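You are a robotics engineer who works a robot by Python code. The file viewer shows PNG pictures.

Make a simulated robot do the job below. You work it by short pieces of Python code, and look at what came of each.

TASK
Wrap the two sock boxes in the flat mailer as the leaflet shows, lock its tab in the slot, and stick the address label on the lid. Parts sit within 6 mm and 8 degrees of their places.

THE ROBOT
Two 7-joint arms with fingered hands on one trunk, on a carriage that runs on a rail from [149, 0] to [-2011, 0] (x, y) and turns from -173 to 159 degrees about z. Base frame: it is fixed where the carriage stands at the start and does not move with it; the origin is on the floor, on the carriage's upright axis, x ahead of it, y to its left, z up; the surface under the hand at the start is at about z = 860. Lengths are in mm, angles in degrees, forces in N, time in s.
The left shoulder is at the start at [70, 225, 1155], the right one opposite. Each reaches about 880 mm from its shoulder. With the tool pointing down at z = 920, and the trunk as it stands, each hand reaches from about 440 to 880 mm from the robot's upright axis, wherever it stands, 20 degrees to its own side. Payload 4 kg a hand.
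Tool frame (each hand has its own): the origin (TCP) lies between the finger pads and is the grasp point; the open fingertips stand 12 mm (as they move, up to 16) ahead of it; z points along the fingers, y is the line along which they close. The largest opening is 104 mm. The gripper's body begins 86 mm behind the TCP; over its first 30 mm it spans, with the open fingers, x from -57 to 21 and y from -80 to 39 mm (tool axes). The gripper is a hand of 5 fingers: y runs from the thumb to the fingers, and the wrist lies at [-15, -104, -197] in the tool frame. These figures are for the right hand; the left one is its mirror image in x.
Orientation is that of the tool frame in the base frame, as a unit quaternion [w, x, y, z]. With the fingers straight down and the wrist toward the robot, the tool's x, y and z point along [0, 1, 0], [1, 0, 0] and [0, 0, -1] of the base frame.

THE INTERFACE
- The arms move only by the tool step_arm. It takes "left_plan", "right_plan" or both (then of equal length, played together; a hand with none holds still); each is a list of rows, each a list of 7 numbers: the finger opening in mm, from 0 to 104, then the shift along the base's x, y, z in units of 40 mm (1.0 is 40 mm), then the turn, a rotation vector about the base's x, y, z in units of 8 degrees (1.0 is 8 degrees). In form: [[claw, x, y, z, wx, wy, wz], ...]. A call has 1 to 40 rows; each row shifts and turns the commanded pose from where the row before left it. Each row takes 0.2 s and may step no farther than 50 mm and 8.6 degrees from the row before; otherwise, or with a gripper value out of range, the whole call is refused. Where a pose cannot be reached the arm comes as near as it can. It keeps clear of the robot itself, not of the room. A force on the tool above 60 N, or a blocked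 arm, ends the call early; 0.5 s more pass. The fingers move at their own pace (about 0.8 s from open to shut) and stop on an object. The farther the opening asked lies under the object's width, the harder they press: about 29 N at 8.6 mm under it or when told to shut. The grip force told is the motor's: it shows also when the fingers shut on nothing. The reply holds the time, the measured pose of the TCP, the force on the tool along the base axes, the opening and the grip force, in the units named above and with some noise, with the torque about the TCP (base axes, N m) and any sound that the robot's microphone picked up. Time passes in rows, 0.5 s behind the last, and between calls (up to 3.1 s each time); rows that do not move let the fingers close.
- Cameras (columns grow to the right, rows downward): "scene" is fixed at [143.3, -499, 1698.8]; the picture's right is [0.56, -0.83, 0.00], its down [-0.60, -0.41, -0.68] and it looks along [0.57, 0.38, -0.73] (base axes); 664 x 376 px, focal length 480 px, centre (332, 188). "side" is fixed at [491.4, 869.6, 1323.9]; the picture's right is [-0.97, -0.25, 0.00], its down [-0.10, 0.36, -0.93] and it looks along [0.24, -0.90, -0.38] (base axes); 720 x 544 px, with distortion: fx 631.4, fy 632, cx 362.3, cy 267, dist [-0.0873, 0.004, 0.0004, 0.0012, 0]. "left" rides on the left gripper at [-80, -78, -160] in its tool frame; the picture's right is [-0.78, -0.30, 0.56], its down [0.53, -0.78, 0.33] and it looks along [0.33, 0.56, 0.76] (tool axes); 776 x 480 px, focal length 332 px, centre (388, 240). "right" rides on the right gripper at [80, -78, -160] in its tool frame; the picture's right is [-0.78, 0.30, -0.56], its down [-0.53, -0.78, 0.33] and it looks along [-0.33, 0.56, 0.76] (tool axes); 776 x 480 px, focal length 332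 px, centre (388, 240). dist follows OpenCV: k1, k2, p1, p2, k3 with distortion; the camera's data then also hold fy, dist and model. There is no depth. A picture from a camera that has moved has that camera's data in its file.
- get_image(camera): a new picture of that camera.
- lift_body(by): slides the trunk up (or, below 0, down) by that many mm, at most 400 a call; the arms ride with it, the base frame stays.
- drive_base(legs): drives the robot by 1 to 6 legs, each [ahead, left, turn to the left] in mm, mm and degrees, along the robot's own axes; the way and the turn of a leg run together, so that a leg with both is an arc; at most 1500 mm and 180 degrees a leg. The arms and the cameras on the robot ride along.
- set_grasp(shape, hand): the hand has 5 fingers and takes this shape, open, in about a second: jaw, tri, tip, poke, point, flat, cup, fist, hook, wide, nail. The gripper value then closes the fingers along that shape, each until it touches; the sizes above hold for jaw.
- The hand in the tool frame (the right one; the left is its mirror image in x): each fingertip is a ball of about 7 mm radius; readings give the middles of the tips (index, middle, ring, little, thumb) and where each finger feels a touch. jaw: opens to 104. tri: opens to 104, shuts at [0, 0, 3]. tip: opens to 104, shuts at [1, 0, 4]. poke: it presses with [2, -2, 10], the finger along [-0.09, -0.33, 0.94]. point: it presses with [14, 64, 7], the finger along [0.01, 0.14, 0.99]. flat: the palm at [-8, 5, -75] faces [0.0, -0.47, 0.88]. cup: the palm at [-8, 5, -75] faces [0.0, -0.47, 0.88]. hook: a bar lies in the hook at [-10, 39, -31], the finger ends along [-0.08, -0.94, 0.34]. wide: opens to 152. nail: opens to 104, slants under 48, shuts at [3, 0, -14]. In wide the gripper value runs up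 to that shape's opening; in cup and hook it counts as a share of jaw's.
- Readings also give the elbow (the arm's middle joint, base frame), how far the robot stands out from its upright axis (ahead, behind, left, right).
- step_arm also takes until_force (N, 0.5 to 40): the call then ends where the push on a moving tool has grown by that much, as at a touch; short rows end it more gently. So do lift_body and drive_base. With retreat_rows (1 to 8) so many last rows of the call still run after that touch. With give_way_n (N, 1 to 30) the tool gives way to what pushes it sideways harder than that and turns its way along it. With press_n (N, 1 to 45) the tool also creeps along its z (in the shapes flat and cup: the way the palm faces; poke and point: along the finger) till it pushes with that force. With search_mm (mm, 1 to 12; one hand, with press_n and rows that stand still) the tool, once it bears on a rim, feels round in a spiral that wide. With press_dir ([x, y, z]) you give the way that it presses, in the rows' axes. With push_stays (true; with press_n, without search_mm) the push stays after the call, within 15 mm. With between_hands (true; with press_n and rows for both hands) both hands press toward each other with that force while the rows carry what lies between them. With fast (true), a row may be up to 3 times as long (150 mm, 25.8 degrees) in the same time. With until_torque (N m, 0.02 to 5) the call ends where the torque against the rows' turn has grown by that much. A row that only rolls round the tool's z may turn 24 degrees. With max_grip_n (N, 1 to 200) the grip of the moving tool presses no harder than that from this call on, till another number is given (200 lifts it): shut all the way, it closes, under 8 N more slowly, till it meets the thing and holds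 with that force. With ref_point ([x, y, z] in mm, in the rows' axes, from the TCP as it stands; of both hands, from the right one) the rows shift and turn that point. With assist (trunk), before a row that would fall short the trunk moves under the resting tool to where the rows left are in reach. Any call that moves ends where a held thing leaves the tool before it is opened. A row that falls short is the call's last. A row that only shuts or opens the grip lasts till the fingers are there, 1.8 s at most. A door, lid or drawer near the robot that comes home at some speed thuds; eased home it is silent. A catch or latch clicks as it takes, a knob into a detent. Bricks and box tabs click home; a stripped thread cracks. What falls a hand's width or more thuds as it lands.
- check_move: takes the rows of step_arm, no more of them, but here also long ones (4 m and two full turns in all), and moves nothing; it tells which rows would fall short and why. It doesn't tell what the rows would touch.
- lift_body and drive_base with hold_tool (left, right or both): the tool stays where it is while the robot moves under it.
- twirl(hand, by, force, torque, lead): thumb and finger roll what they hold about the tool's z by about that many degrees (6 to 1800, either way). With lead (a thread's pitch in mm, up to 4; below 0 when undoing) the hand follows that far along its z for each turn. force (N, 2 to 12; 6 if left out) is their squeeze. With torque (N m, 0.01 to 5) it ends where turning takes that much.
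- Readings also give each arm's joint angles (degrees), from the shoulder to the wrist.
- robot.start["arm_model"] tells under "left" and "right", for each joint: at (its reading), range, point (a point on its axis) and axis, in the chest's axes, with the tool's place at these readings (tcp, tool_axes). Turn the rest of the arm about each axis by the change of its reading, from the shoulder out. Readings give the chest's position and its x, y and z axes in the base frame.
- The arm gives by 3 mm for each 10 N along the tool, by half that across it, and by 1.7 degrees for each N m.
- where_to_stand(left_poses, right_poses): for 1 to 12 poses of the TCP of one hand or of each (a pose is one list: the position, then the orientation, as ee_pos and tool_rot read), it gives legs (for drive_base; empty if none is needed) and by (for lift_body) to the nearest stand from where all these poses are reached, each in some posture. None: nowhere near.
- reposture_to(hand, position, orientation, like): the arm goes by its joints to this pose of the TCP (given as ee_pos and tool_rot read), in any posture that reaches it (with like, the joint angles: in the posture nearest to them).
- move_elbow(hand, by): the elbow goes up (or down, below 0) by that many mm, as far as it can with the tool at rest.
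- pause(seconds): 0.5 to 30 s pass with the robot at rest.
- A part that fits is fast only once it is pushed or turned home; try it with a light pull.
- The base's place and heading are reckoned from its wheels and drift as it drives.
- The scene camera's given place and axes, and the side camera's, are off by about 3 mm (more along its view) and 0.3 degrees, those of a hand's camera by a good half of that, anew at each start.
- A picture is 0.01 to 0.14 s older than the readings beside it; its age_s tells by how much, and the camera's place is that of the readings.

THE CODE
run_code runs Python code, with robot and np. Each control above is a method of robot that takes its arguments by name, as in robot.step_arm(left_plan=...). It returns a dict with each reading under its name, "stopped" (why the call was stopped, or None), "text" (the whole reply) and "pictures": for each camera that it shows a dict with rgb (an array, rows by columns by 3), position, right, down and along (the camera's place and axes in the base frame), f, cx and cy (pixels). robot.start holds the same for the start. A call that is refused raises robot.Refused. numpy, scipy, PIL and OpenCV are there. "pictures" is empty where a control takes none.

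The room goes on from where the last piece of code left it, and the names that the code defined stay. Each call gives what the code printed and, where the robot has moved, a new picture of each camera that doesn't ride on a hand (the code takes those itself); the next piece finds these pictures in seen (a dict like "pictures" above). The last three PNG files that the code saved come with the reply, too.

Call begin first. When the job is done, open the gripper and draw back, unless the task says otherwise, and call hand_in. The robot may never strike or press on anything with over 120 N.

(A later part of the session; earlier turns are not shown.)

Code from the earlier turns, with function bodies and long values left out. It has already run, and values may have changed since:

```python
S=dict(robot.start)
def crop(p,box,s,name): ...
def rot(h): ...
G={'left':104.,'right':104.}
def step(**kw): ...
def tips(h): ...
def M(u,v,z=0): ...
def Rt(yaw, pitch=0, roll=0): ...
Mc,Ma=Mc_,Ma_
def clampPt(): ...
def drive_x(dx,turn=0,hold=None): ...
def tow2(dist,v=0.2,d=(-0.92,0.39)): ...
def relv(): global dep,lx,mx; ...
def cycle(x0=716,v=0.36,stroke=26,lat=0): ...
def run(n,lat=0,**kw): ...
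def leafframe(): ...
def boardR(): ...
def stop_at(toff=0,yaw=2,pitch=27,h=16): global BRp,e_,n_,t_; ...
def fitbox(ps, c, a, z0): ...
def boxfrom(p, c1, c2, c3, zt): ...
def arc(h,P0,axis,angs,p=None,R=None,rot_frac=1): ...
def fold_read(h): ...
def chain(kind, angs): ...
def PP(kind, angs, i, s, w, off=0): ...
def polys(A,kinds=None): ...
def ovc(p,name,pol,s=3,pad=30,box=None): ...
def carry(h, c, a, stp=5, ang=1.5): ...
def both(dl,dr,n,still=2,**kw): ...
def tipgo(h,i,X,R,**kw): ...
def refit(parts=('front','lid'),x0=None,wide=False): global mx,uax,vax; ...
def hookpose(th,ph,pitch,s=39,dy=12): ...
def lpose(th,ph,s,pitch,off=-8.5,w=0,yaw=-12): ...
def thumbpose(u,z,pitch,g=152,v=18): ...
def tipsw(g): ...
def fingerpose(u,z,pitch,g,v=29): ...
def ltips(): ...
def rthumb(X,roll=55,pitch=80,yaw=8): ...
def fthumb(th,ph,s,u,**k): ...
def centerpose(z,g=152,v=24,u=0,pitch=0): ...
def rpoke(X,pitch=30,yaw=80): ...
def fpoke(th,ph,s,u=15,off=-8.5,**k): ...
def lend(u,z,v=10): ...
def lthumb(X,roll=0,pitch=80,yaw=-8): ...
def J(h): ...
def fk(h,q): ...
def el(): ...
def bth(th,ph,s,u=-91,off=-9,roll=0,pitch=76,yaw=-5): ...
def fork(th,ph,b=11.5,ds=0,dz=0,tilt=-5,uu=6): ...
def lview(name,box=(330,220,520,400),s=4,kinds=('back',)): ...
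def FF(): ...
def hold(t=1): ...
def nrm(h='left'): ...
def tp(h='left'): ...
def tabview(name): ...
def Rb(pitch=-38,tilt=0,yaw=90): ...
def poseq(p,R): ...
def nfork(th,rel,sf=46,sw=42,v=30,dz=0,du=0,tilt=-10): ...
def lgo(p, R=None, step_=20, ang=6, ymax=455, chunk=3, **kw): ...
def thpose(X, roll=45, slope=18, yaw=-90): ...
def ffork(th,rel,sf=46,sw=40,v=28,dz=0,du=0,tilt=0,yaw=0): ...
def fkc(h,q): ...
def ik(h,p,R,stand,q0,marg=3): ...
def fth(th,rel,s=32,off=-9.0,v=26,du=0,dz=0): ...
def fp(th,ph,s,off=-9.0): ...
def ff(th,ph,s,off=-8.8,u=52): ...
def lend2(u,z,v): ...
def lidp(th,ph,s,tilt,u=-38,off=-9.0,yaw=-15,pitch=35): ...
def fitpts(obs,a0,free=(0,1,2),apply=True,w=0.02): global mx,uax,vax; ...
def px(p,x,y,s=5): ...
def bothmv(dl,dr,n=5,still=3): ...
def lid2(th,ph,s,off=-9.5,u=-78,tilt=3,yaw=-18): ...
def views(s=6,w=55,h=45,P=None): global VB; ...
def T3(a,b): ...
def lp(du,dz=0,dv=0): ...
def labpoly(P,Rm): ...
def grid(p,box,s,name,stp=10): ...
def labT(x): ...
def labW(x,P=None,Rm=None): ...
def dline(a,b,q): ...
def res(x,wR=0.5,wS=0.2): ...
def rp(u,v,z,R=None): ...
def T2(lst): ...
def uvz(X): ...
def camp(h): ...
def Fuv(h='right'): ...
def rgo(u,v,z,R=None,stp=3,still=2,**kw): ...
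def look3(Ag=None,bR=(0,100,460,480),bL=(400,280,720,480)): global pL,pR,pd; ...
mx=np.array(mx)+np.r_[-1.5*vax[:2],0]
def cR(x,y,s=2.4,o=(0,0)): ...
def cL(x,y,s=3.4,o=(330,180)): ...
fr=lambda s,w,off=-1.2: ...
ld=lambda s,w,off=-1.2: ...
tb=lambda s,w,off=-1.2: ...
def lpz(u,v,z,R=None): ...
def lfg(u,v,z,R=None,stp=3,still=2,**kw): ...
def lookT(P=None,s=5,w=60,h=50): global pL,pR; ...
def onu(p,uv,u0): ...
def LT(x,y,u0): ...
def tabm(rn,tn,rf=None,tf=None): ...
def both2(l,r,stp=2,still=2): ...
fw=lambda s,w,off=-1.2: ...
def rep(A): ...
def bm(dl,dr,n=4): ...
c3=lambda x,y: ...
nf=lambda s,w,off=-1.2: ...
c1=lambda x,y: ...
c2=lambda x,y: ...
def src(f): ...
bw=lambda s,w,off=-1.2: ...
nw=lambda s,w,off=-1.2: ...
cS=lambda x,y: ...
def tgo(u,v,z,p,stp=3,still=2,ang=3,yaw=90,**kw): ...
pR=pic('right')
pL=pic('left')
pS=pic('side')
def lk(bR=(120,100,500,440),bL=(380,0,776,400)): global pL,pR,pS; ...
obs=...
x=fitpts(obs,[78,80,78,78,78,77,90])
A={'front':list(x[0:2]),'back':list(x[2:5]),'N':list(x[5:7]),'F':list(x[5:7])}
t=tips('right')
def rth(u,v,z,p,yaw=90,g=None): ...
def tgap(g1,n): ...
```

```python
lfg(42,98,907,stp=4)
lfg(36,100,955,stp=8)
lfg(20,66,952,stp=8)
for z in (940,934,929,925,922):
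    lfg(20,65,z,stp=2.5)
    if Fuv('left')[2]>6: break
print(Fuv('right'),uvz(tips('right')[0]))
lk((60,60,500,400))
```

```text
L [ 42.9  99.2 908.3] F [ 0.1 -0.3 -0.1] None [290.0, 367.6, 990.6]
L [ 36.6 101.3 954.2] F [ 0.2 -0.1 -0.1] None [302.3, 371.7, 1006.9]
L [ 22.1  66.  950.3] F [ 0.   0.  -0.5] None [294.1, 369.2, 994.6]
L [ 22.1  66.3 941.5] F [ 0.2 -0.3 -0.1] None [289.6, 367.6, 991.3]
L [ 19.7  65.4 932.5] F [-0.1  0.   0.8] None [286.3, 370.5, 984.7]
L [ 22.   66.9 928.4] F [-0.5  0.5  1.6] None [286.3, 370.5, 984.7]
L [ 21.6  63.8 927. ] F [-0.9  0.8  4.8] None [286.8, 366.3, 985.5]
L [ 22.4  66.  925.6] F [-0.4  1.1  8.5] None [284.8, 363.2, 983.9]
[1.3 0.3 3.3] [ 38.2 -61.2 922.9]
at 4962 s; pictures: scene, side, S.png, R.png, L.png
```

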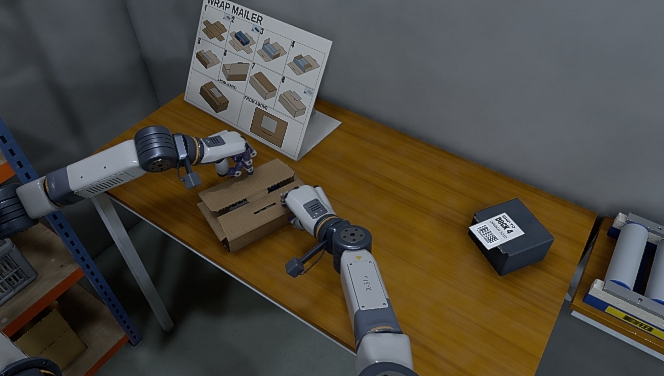

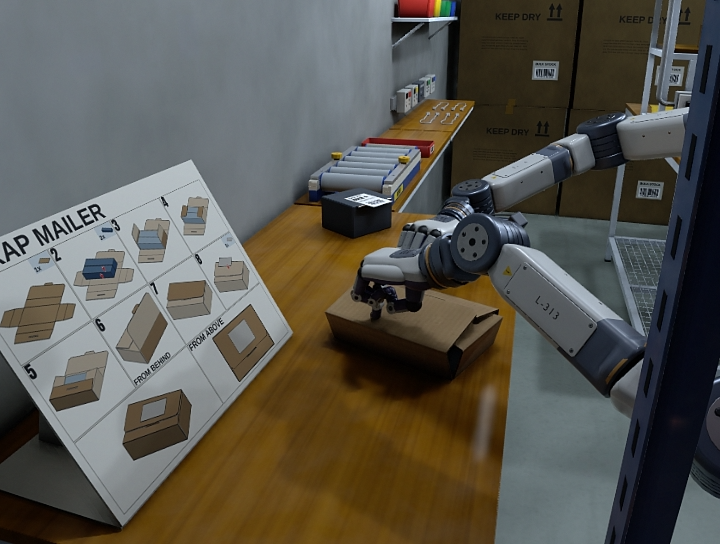

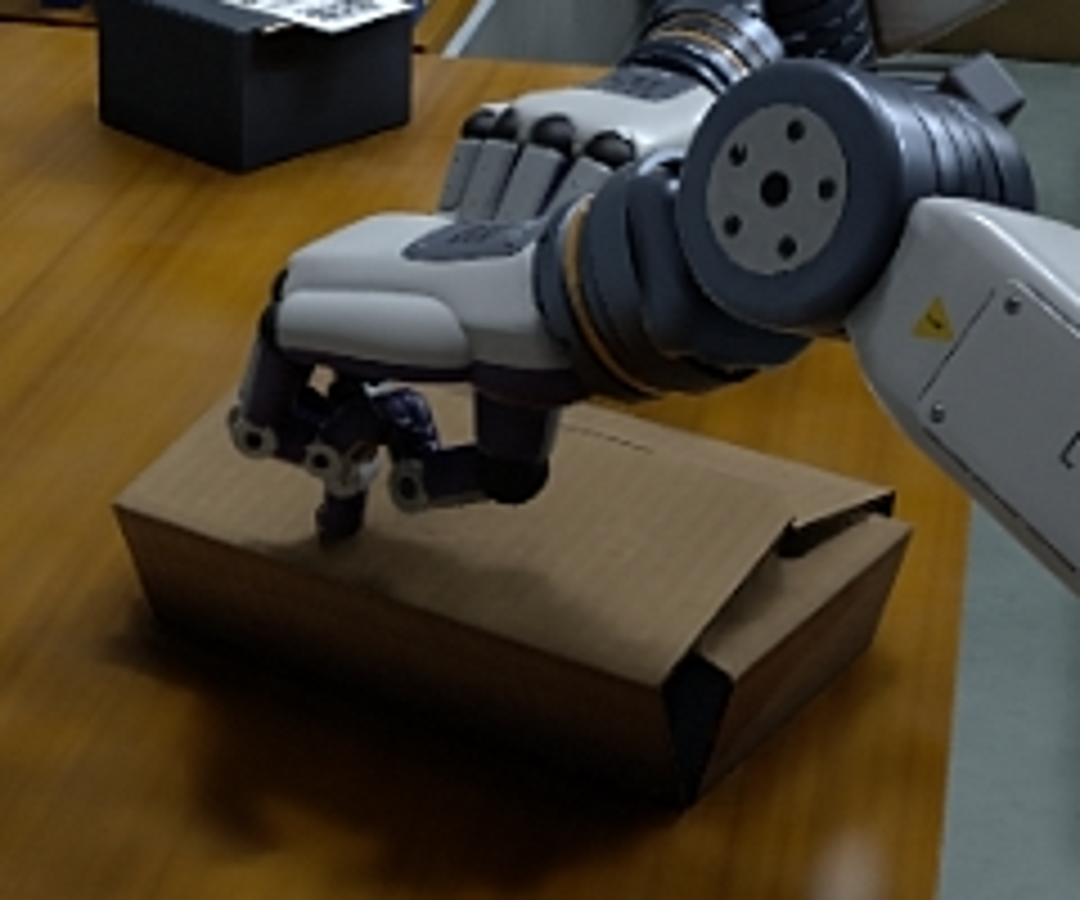

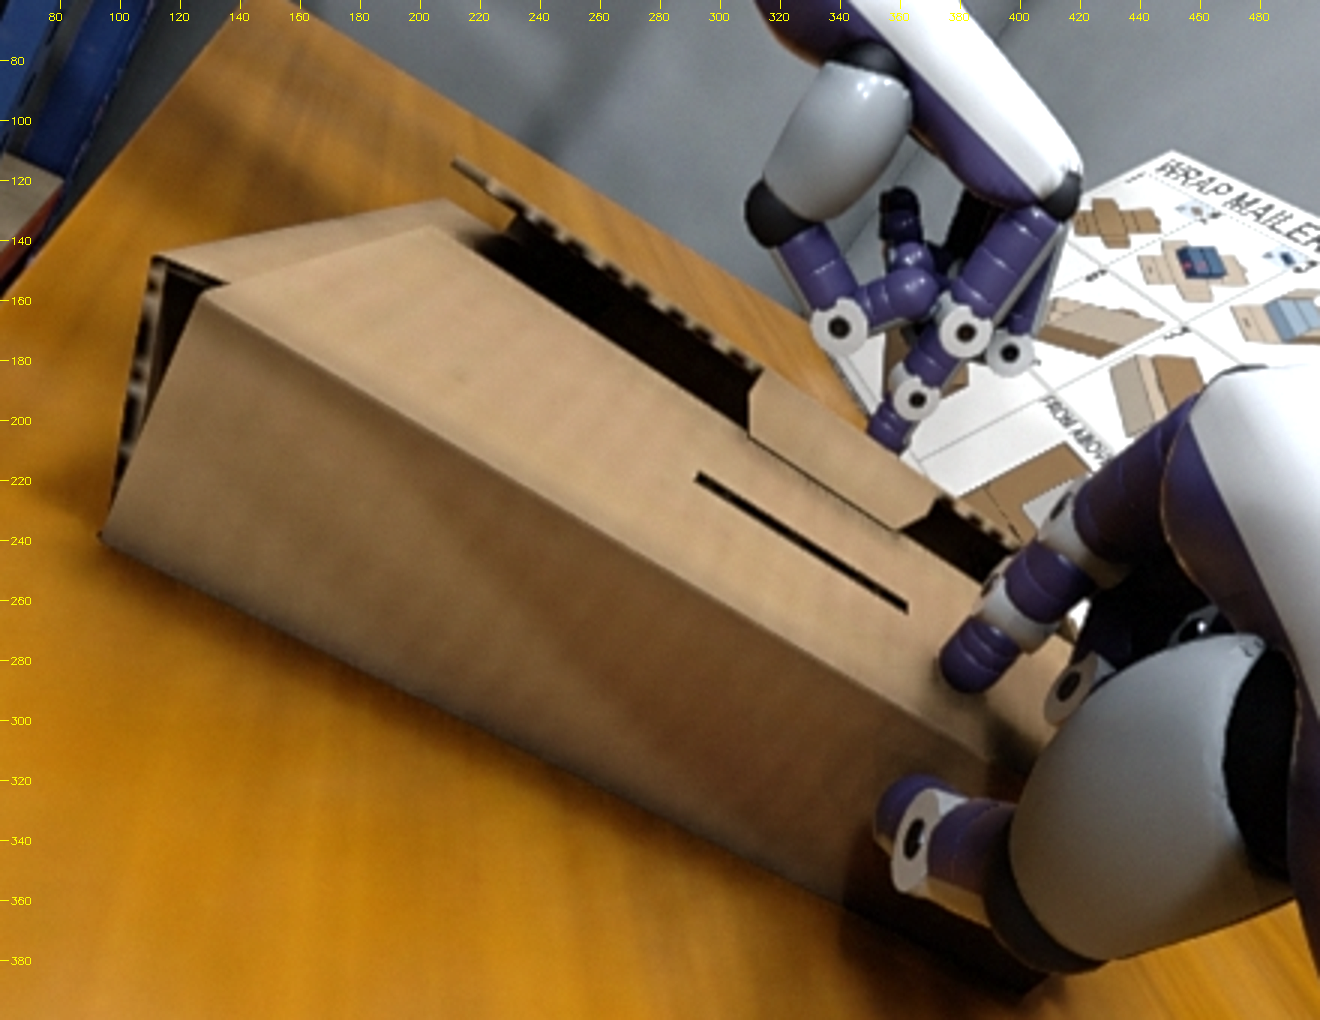

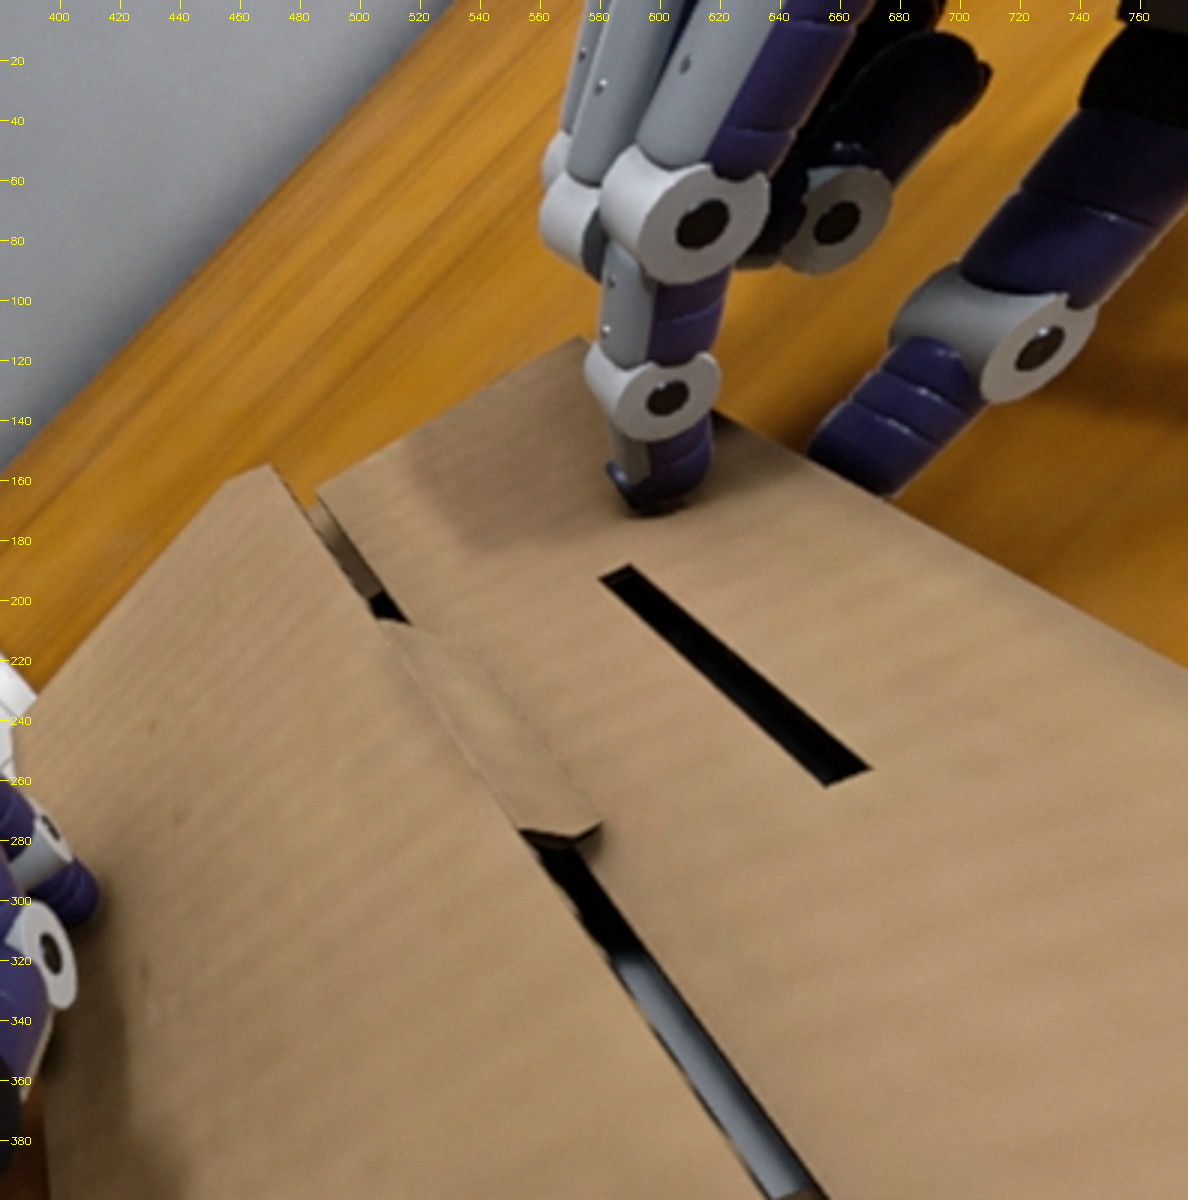

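```python
lfg(22,68,940,stp=4)
lfg(24,75,958,stp=6)
lfg(38,101,950,stp=8)
lfg(39,101,907,stp=6)
lfg(39,92,907,stp=3)
def st():
    t=tips('right'); print('   thumb',uvz(t[4]),'index',uvz(t[0]),S.get('right_touch'))
for i in range(3):
    bm((0,-4,0),(0,3,0),n=2); st()
lk((60,60,500,400))
```

```text
L [ 22.2  68.1 932.7] F [-0.3  0.1  0. ] None [290.8, 365.6, 985.7]
L [ 24.5  75.6 958.3] F [-0.2  0.1  0. ] None [294.8, 368.0, 1001.7]
L [ 38.2 102.1 950.8] F [-0.1 -0.4 -0.1] None [298.2, 376.0, 1005.1]
L [ 39.9 102.6 908.3] F [0.  0.1 0.1] None [290.0, 364.8, 995.4]
L [ 40.3  92.9 905.8] F [-0.2  0.5  0.2] None [288.6, 364.7, 987.7]
FL [1.07, 0.91, 0.6] FR [-0.57, -1.9, 4.31] touch [True, False, False, False, False]
   L [ 40.4  87.4 905.7] [0.7 1.2 0.6] R [ 38.6 -58.3 924.1] [ 0.2 -2.   4.3] None
   thumb [ 38.5 -84.9 903. ] index [ 38.6 -58.3 924.1] [[1.6, 17.0, 12.4], None, None, None, None]
FL [0.73, 1.2, 1.58] FR [-0.07, -1.14, 2.34] touch [True, False, False, False, False]
   L [ 39.9  83.5 907.8] [0.2 1.4 1.6] R [ 39.5 -55.1 922.7] [ 0.4 -1.1  2.3] None
   thumb [ 39.3 -81.9 900.4] index [ 39.5 -55.1 922.7] [[2.0, 16.3, 11.6], None, None, None, None]
FL [-0.2, 1.46, 0.06] FR [-1.12, -1.62, 3.17] touch [True, False, False, False, False]
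   L [ 40.7  79.4 906. ] [-0.7  1.3  0.1] R [ 38.4 -51.5 922.7] [-0.4 -1.9  3.2] None
   thumb [ 38.2 -78.8 901.1] index [ 38.4 -51.5 922.7] [[1.3, 15.6, 10.6], None, None, None, None]
at 4974 s; pictures: scene, side, S.png, R.png, L.png
```

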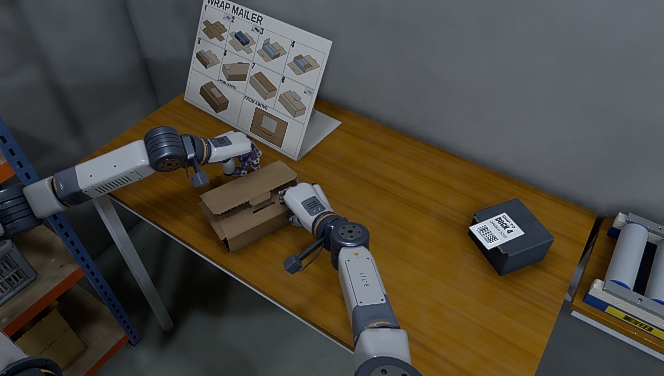

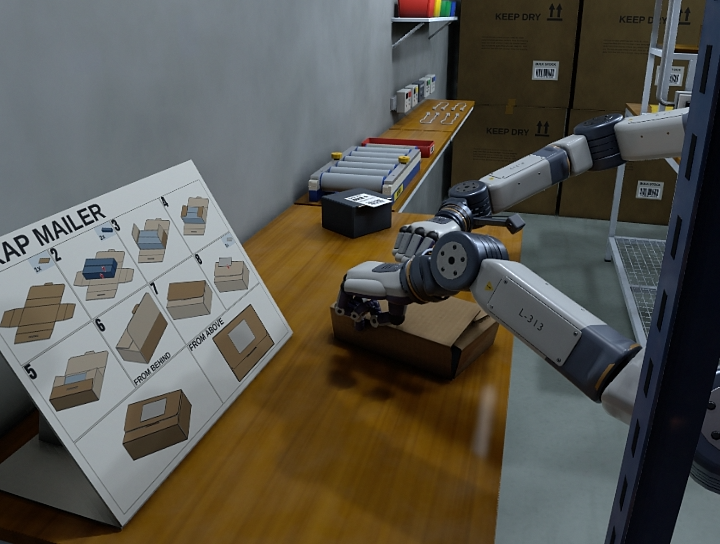

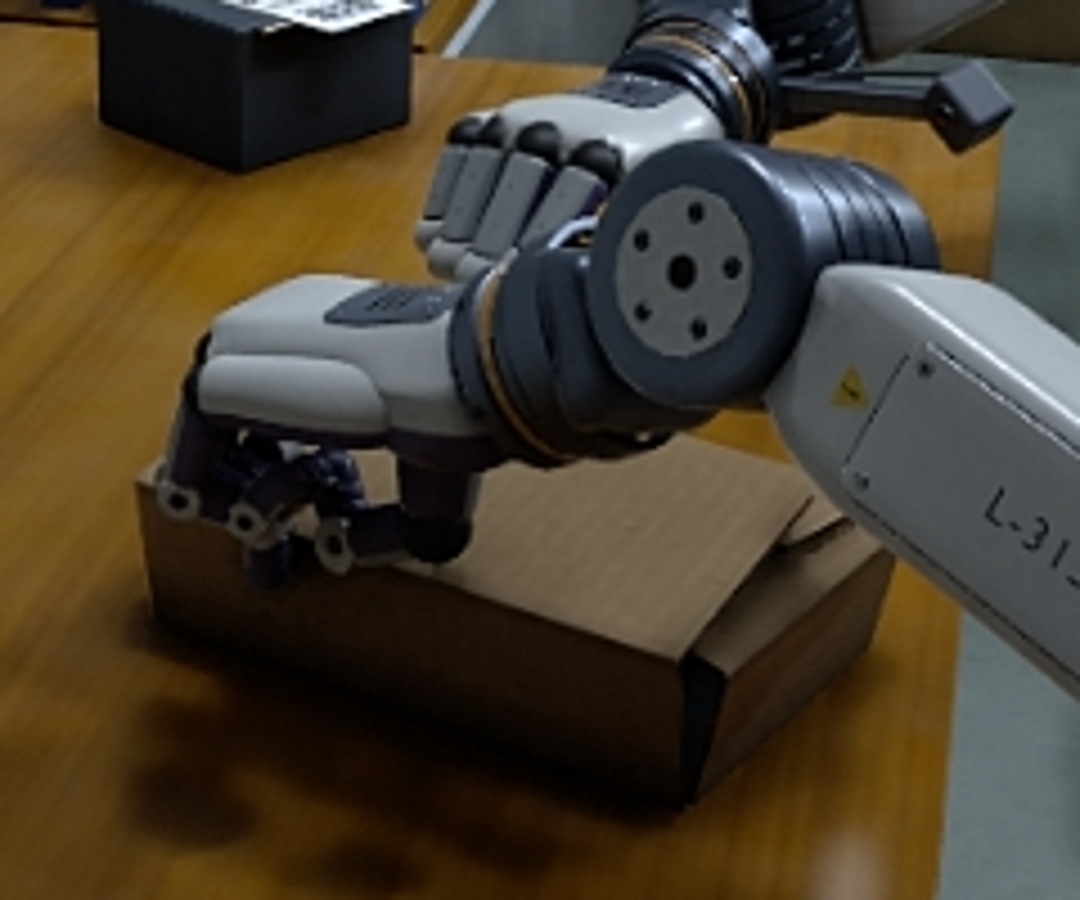

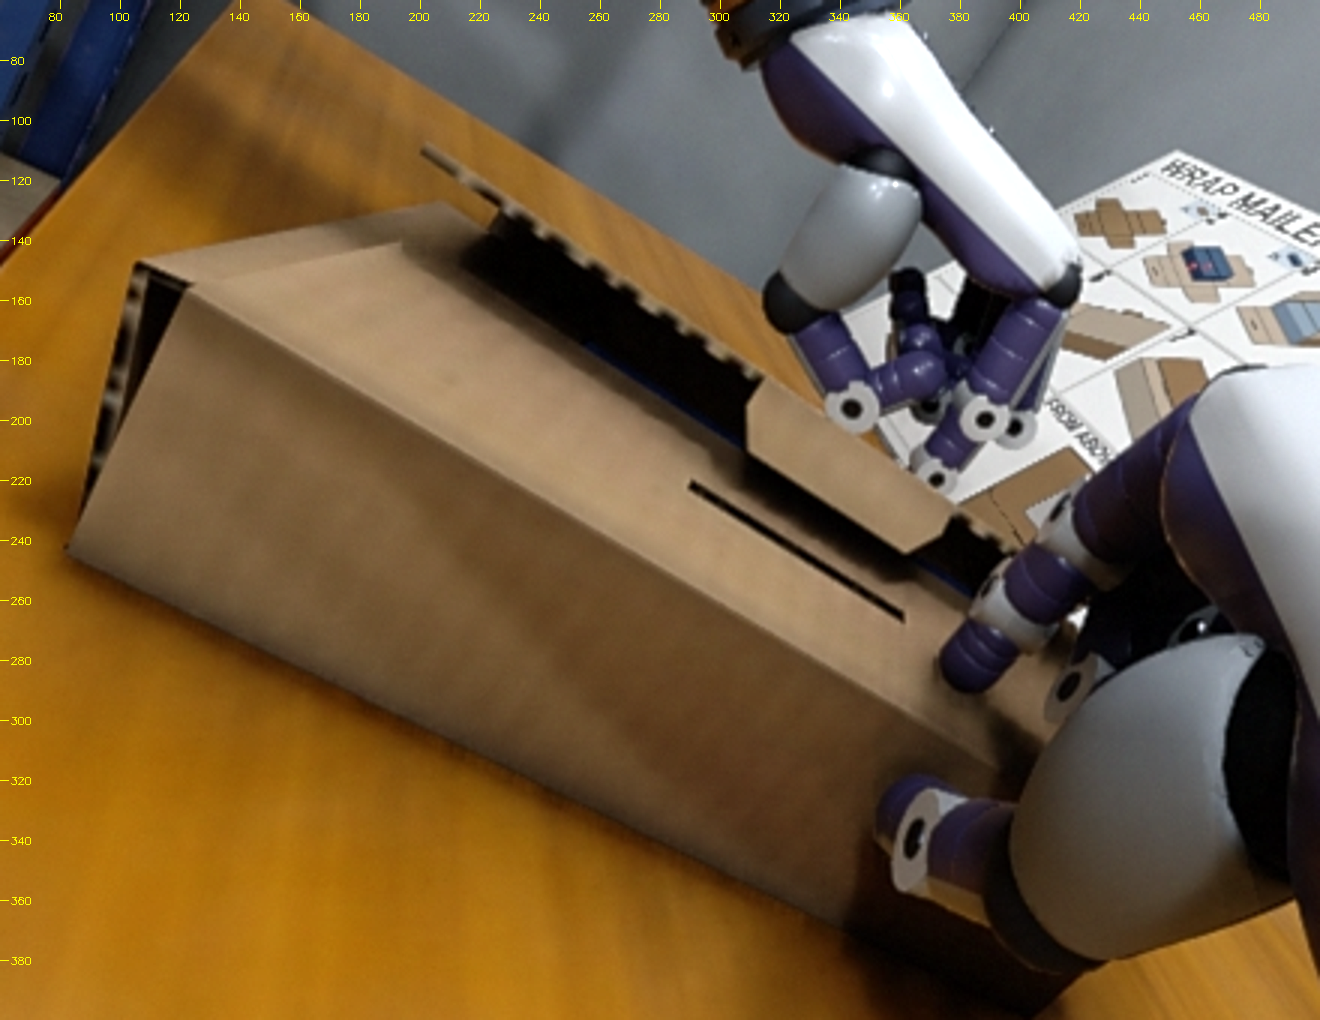

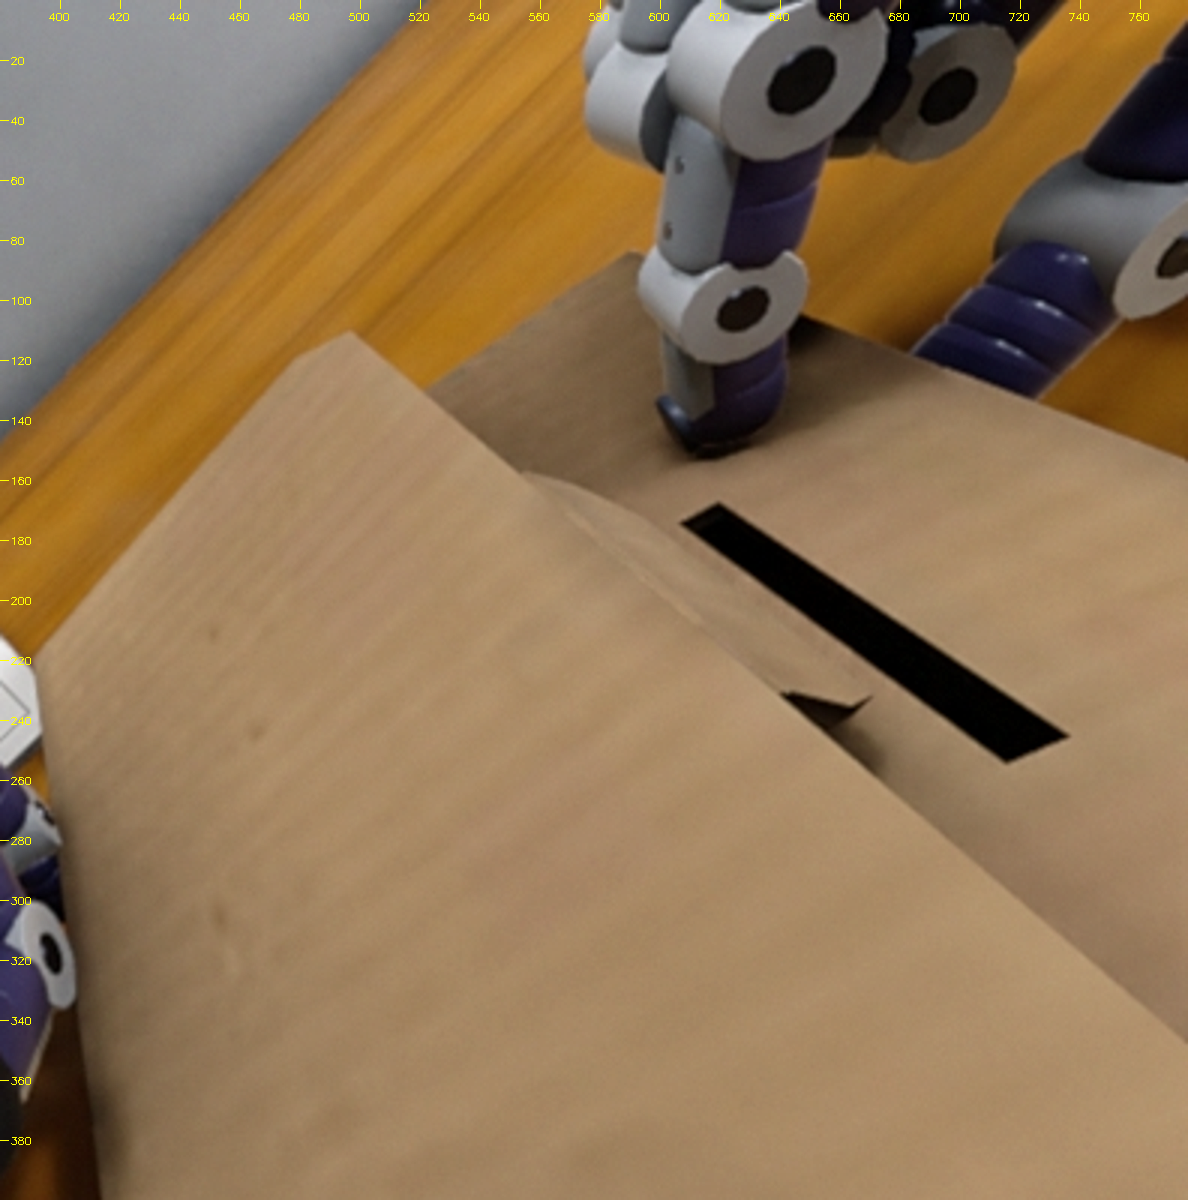

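```python
for i in range(2):
    bm((0,-3,0),(0,2.5,0),n=2); st()
lk((160,100,460,340),(480,80,776,330))
crop(pR,(270,170,410,300),8,'R'); crop(pL,(540,130,760,290),5.5,'L')
```

```text
FL [1.29, 1.42, 1.21] FR [-1.02, -2.11, 2.65] touch [True, False, False, False, False]
   L [ 42.4  77.9 906.6] [0.7 1.8 1.2] R [ 39.7 -49.8 922.9] [-0.2 -2.3  2.6] None
   thumb [ 39.5 -77.1 901.3] index [ 39.7 -49.8 922.9] [[1.5, 15.8, 10.8], None, None, None, [0.0, -12.3, 6.8]]
FL [1.14, 1.79, 0.92] FR [-0.76, -2.59, 2.67] touch [True, False, False, False, False]
   L [ 38.9  73.3 905.8] [0.4 2.1 0.9] R [ 39.5 -47.3 922.4] [ 0.2 -2.7  2.7] None
   thumb [ 39.4 -74.7 899.4] index [ 39.5 -47.3 922.4] [[-0.1, 14.5, 9.6], None, None, None, [-0.2, -12.7, 7.4]]
at 4977 s; pictures: scene, side, S.png, R.png, L.png
```

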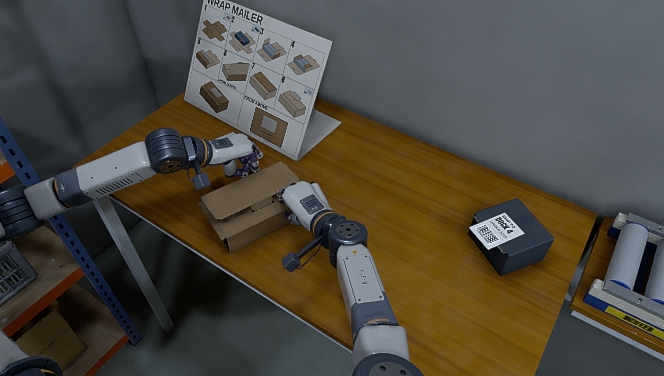

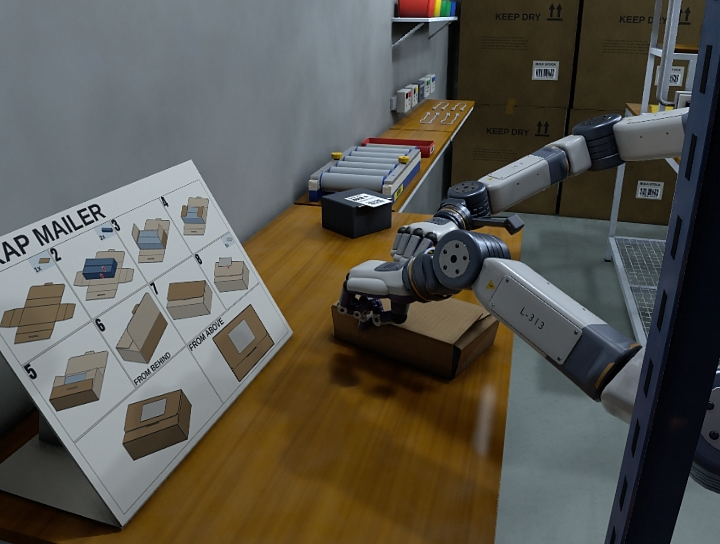

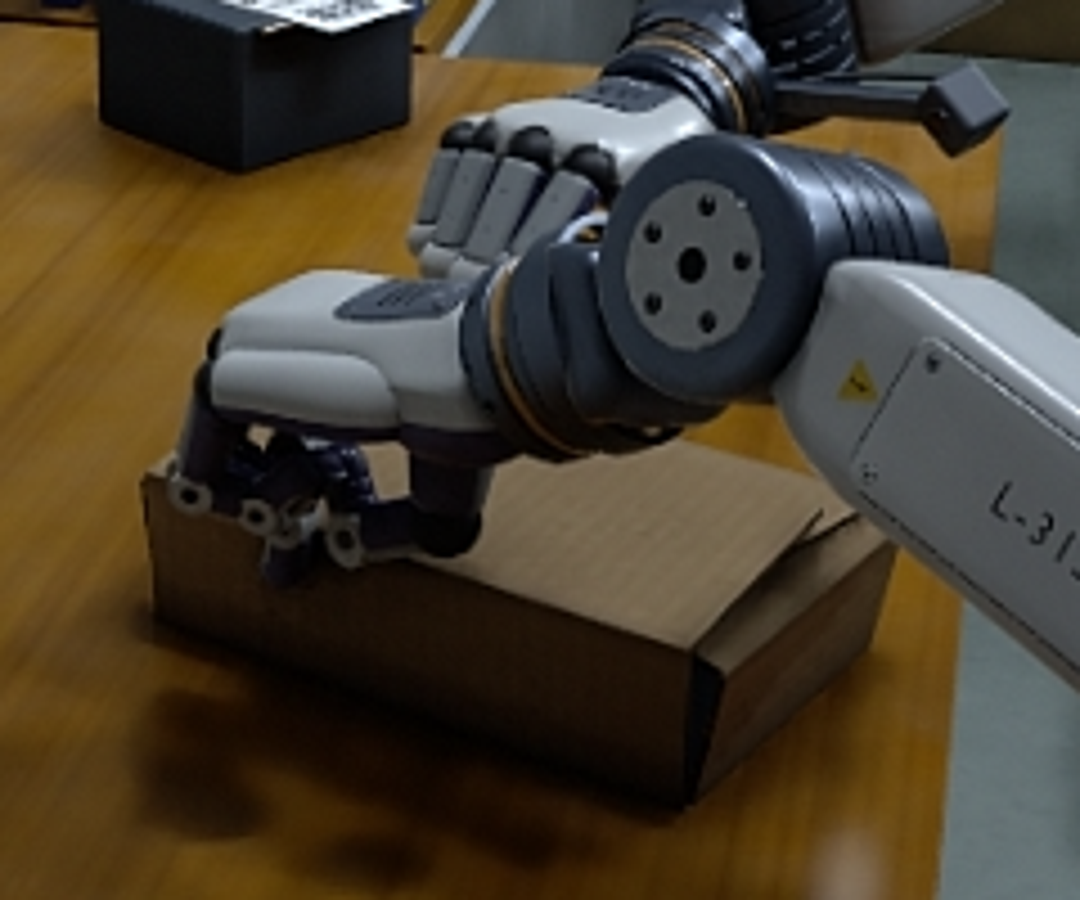

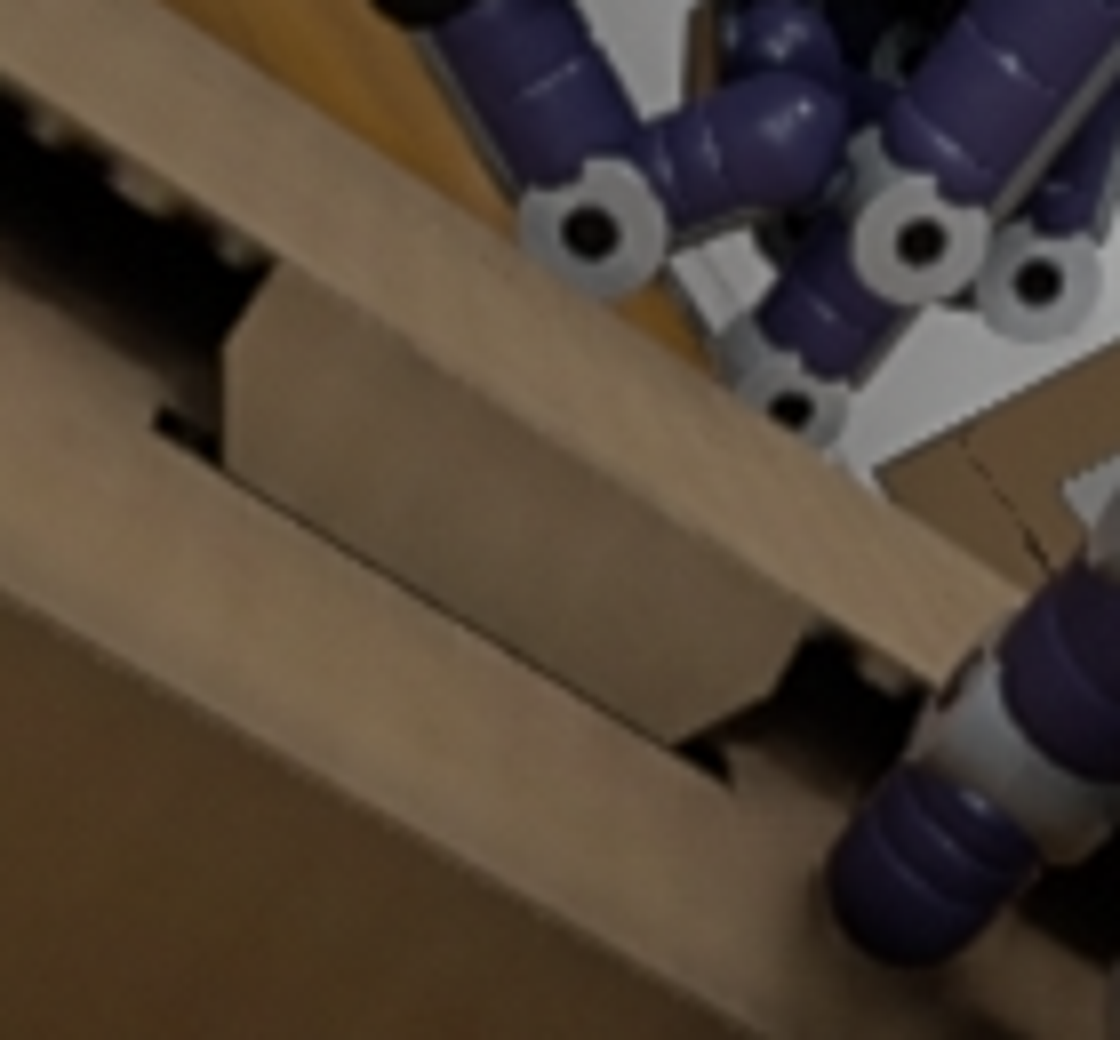

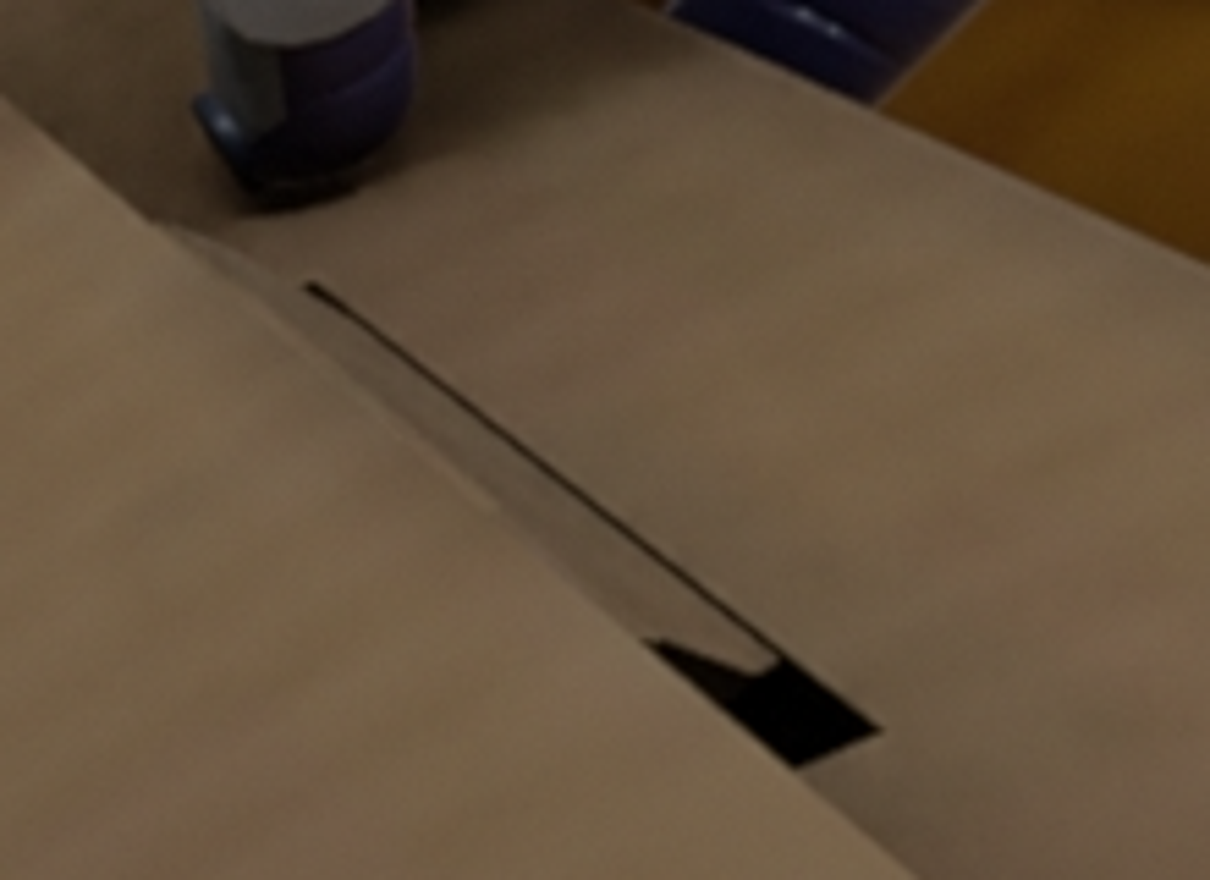

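```python
tgo(39,-74,899,45,stp=1.5,ang=1.7)
tgo(39,-73.5,898.5,50,stp=1.5,ang=1.7)
st()
tgo(39,-73.2,898,56,stp=1.5,ang=2)
st()
lk((160,100,460,340),(480,80,776,330))
crop(pR,(250,160,430,340),6,'R'); crop(pL,(500,90,776,300),4.5,'L')
```

```text
thumb [ 38.1 -73.2 900.4] index [ 38.3 -49.1 922.9] F [ 0.4 -2.4  2.6] | L [ 38.9  73.6 905.4] [-0.1  1.5  0.4] None
thumb [ 37.9 -71.9 898.7] index [ 38.4 -51.  924. ] F [-0.6 -3.2  1.4] | L [ 40.3  73.8 905.9] [0.9 1.7 0.5] None
   thumb [ 37.9 -71.9 898.7] index [ 38.4 -51.  924. ] [[0.7, 12.2, 7.9], None, None, None, [0.4, -13.6, 6.8]]
   > stopped in row 6 (right hand): the held thing left the tool; the commanded pose is now the measured one
thumb [ 39.9 -73.8 897. ] index [ 38.2 -53.6 925.9] F [-0.8 -2.2  0.9] | L [ 39.9  74.4 906.1] [0.5 1.8 0.8] stopped in row 6 (right hand): the held thing left the tool; the commanded pose is now the measured one
   thumb [ 39.9 -73.8 897. ] index [ 38.2 -53.6 925.9] [None, None, None, None, [0.6, -13.7, 9.9]]
at 4982 s; pictures: scene, side, S.png, R.png, L.png
```

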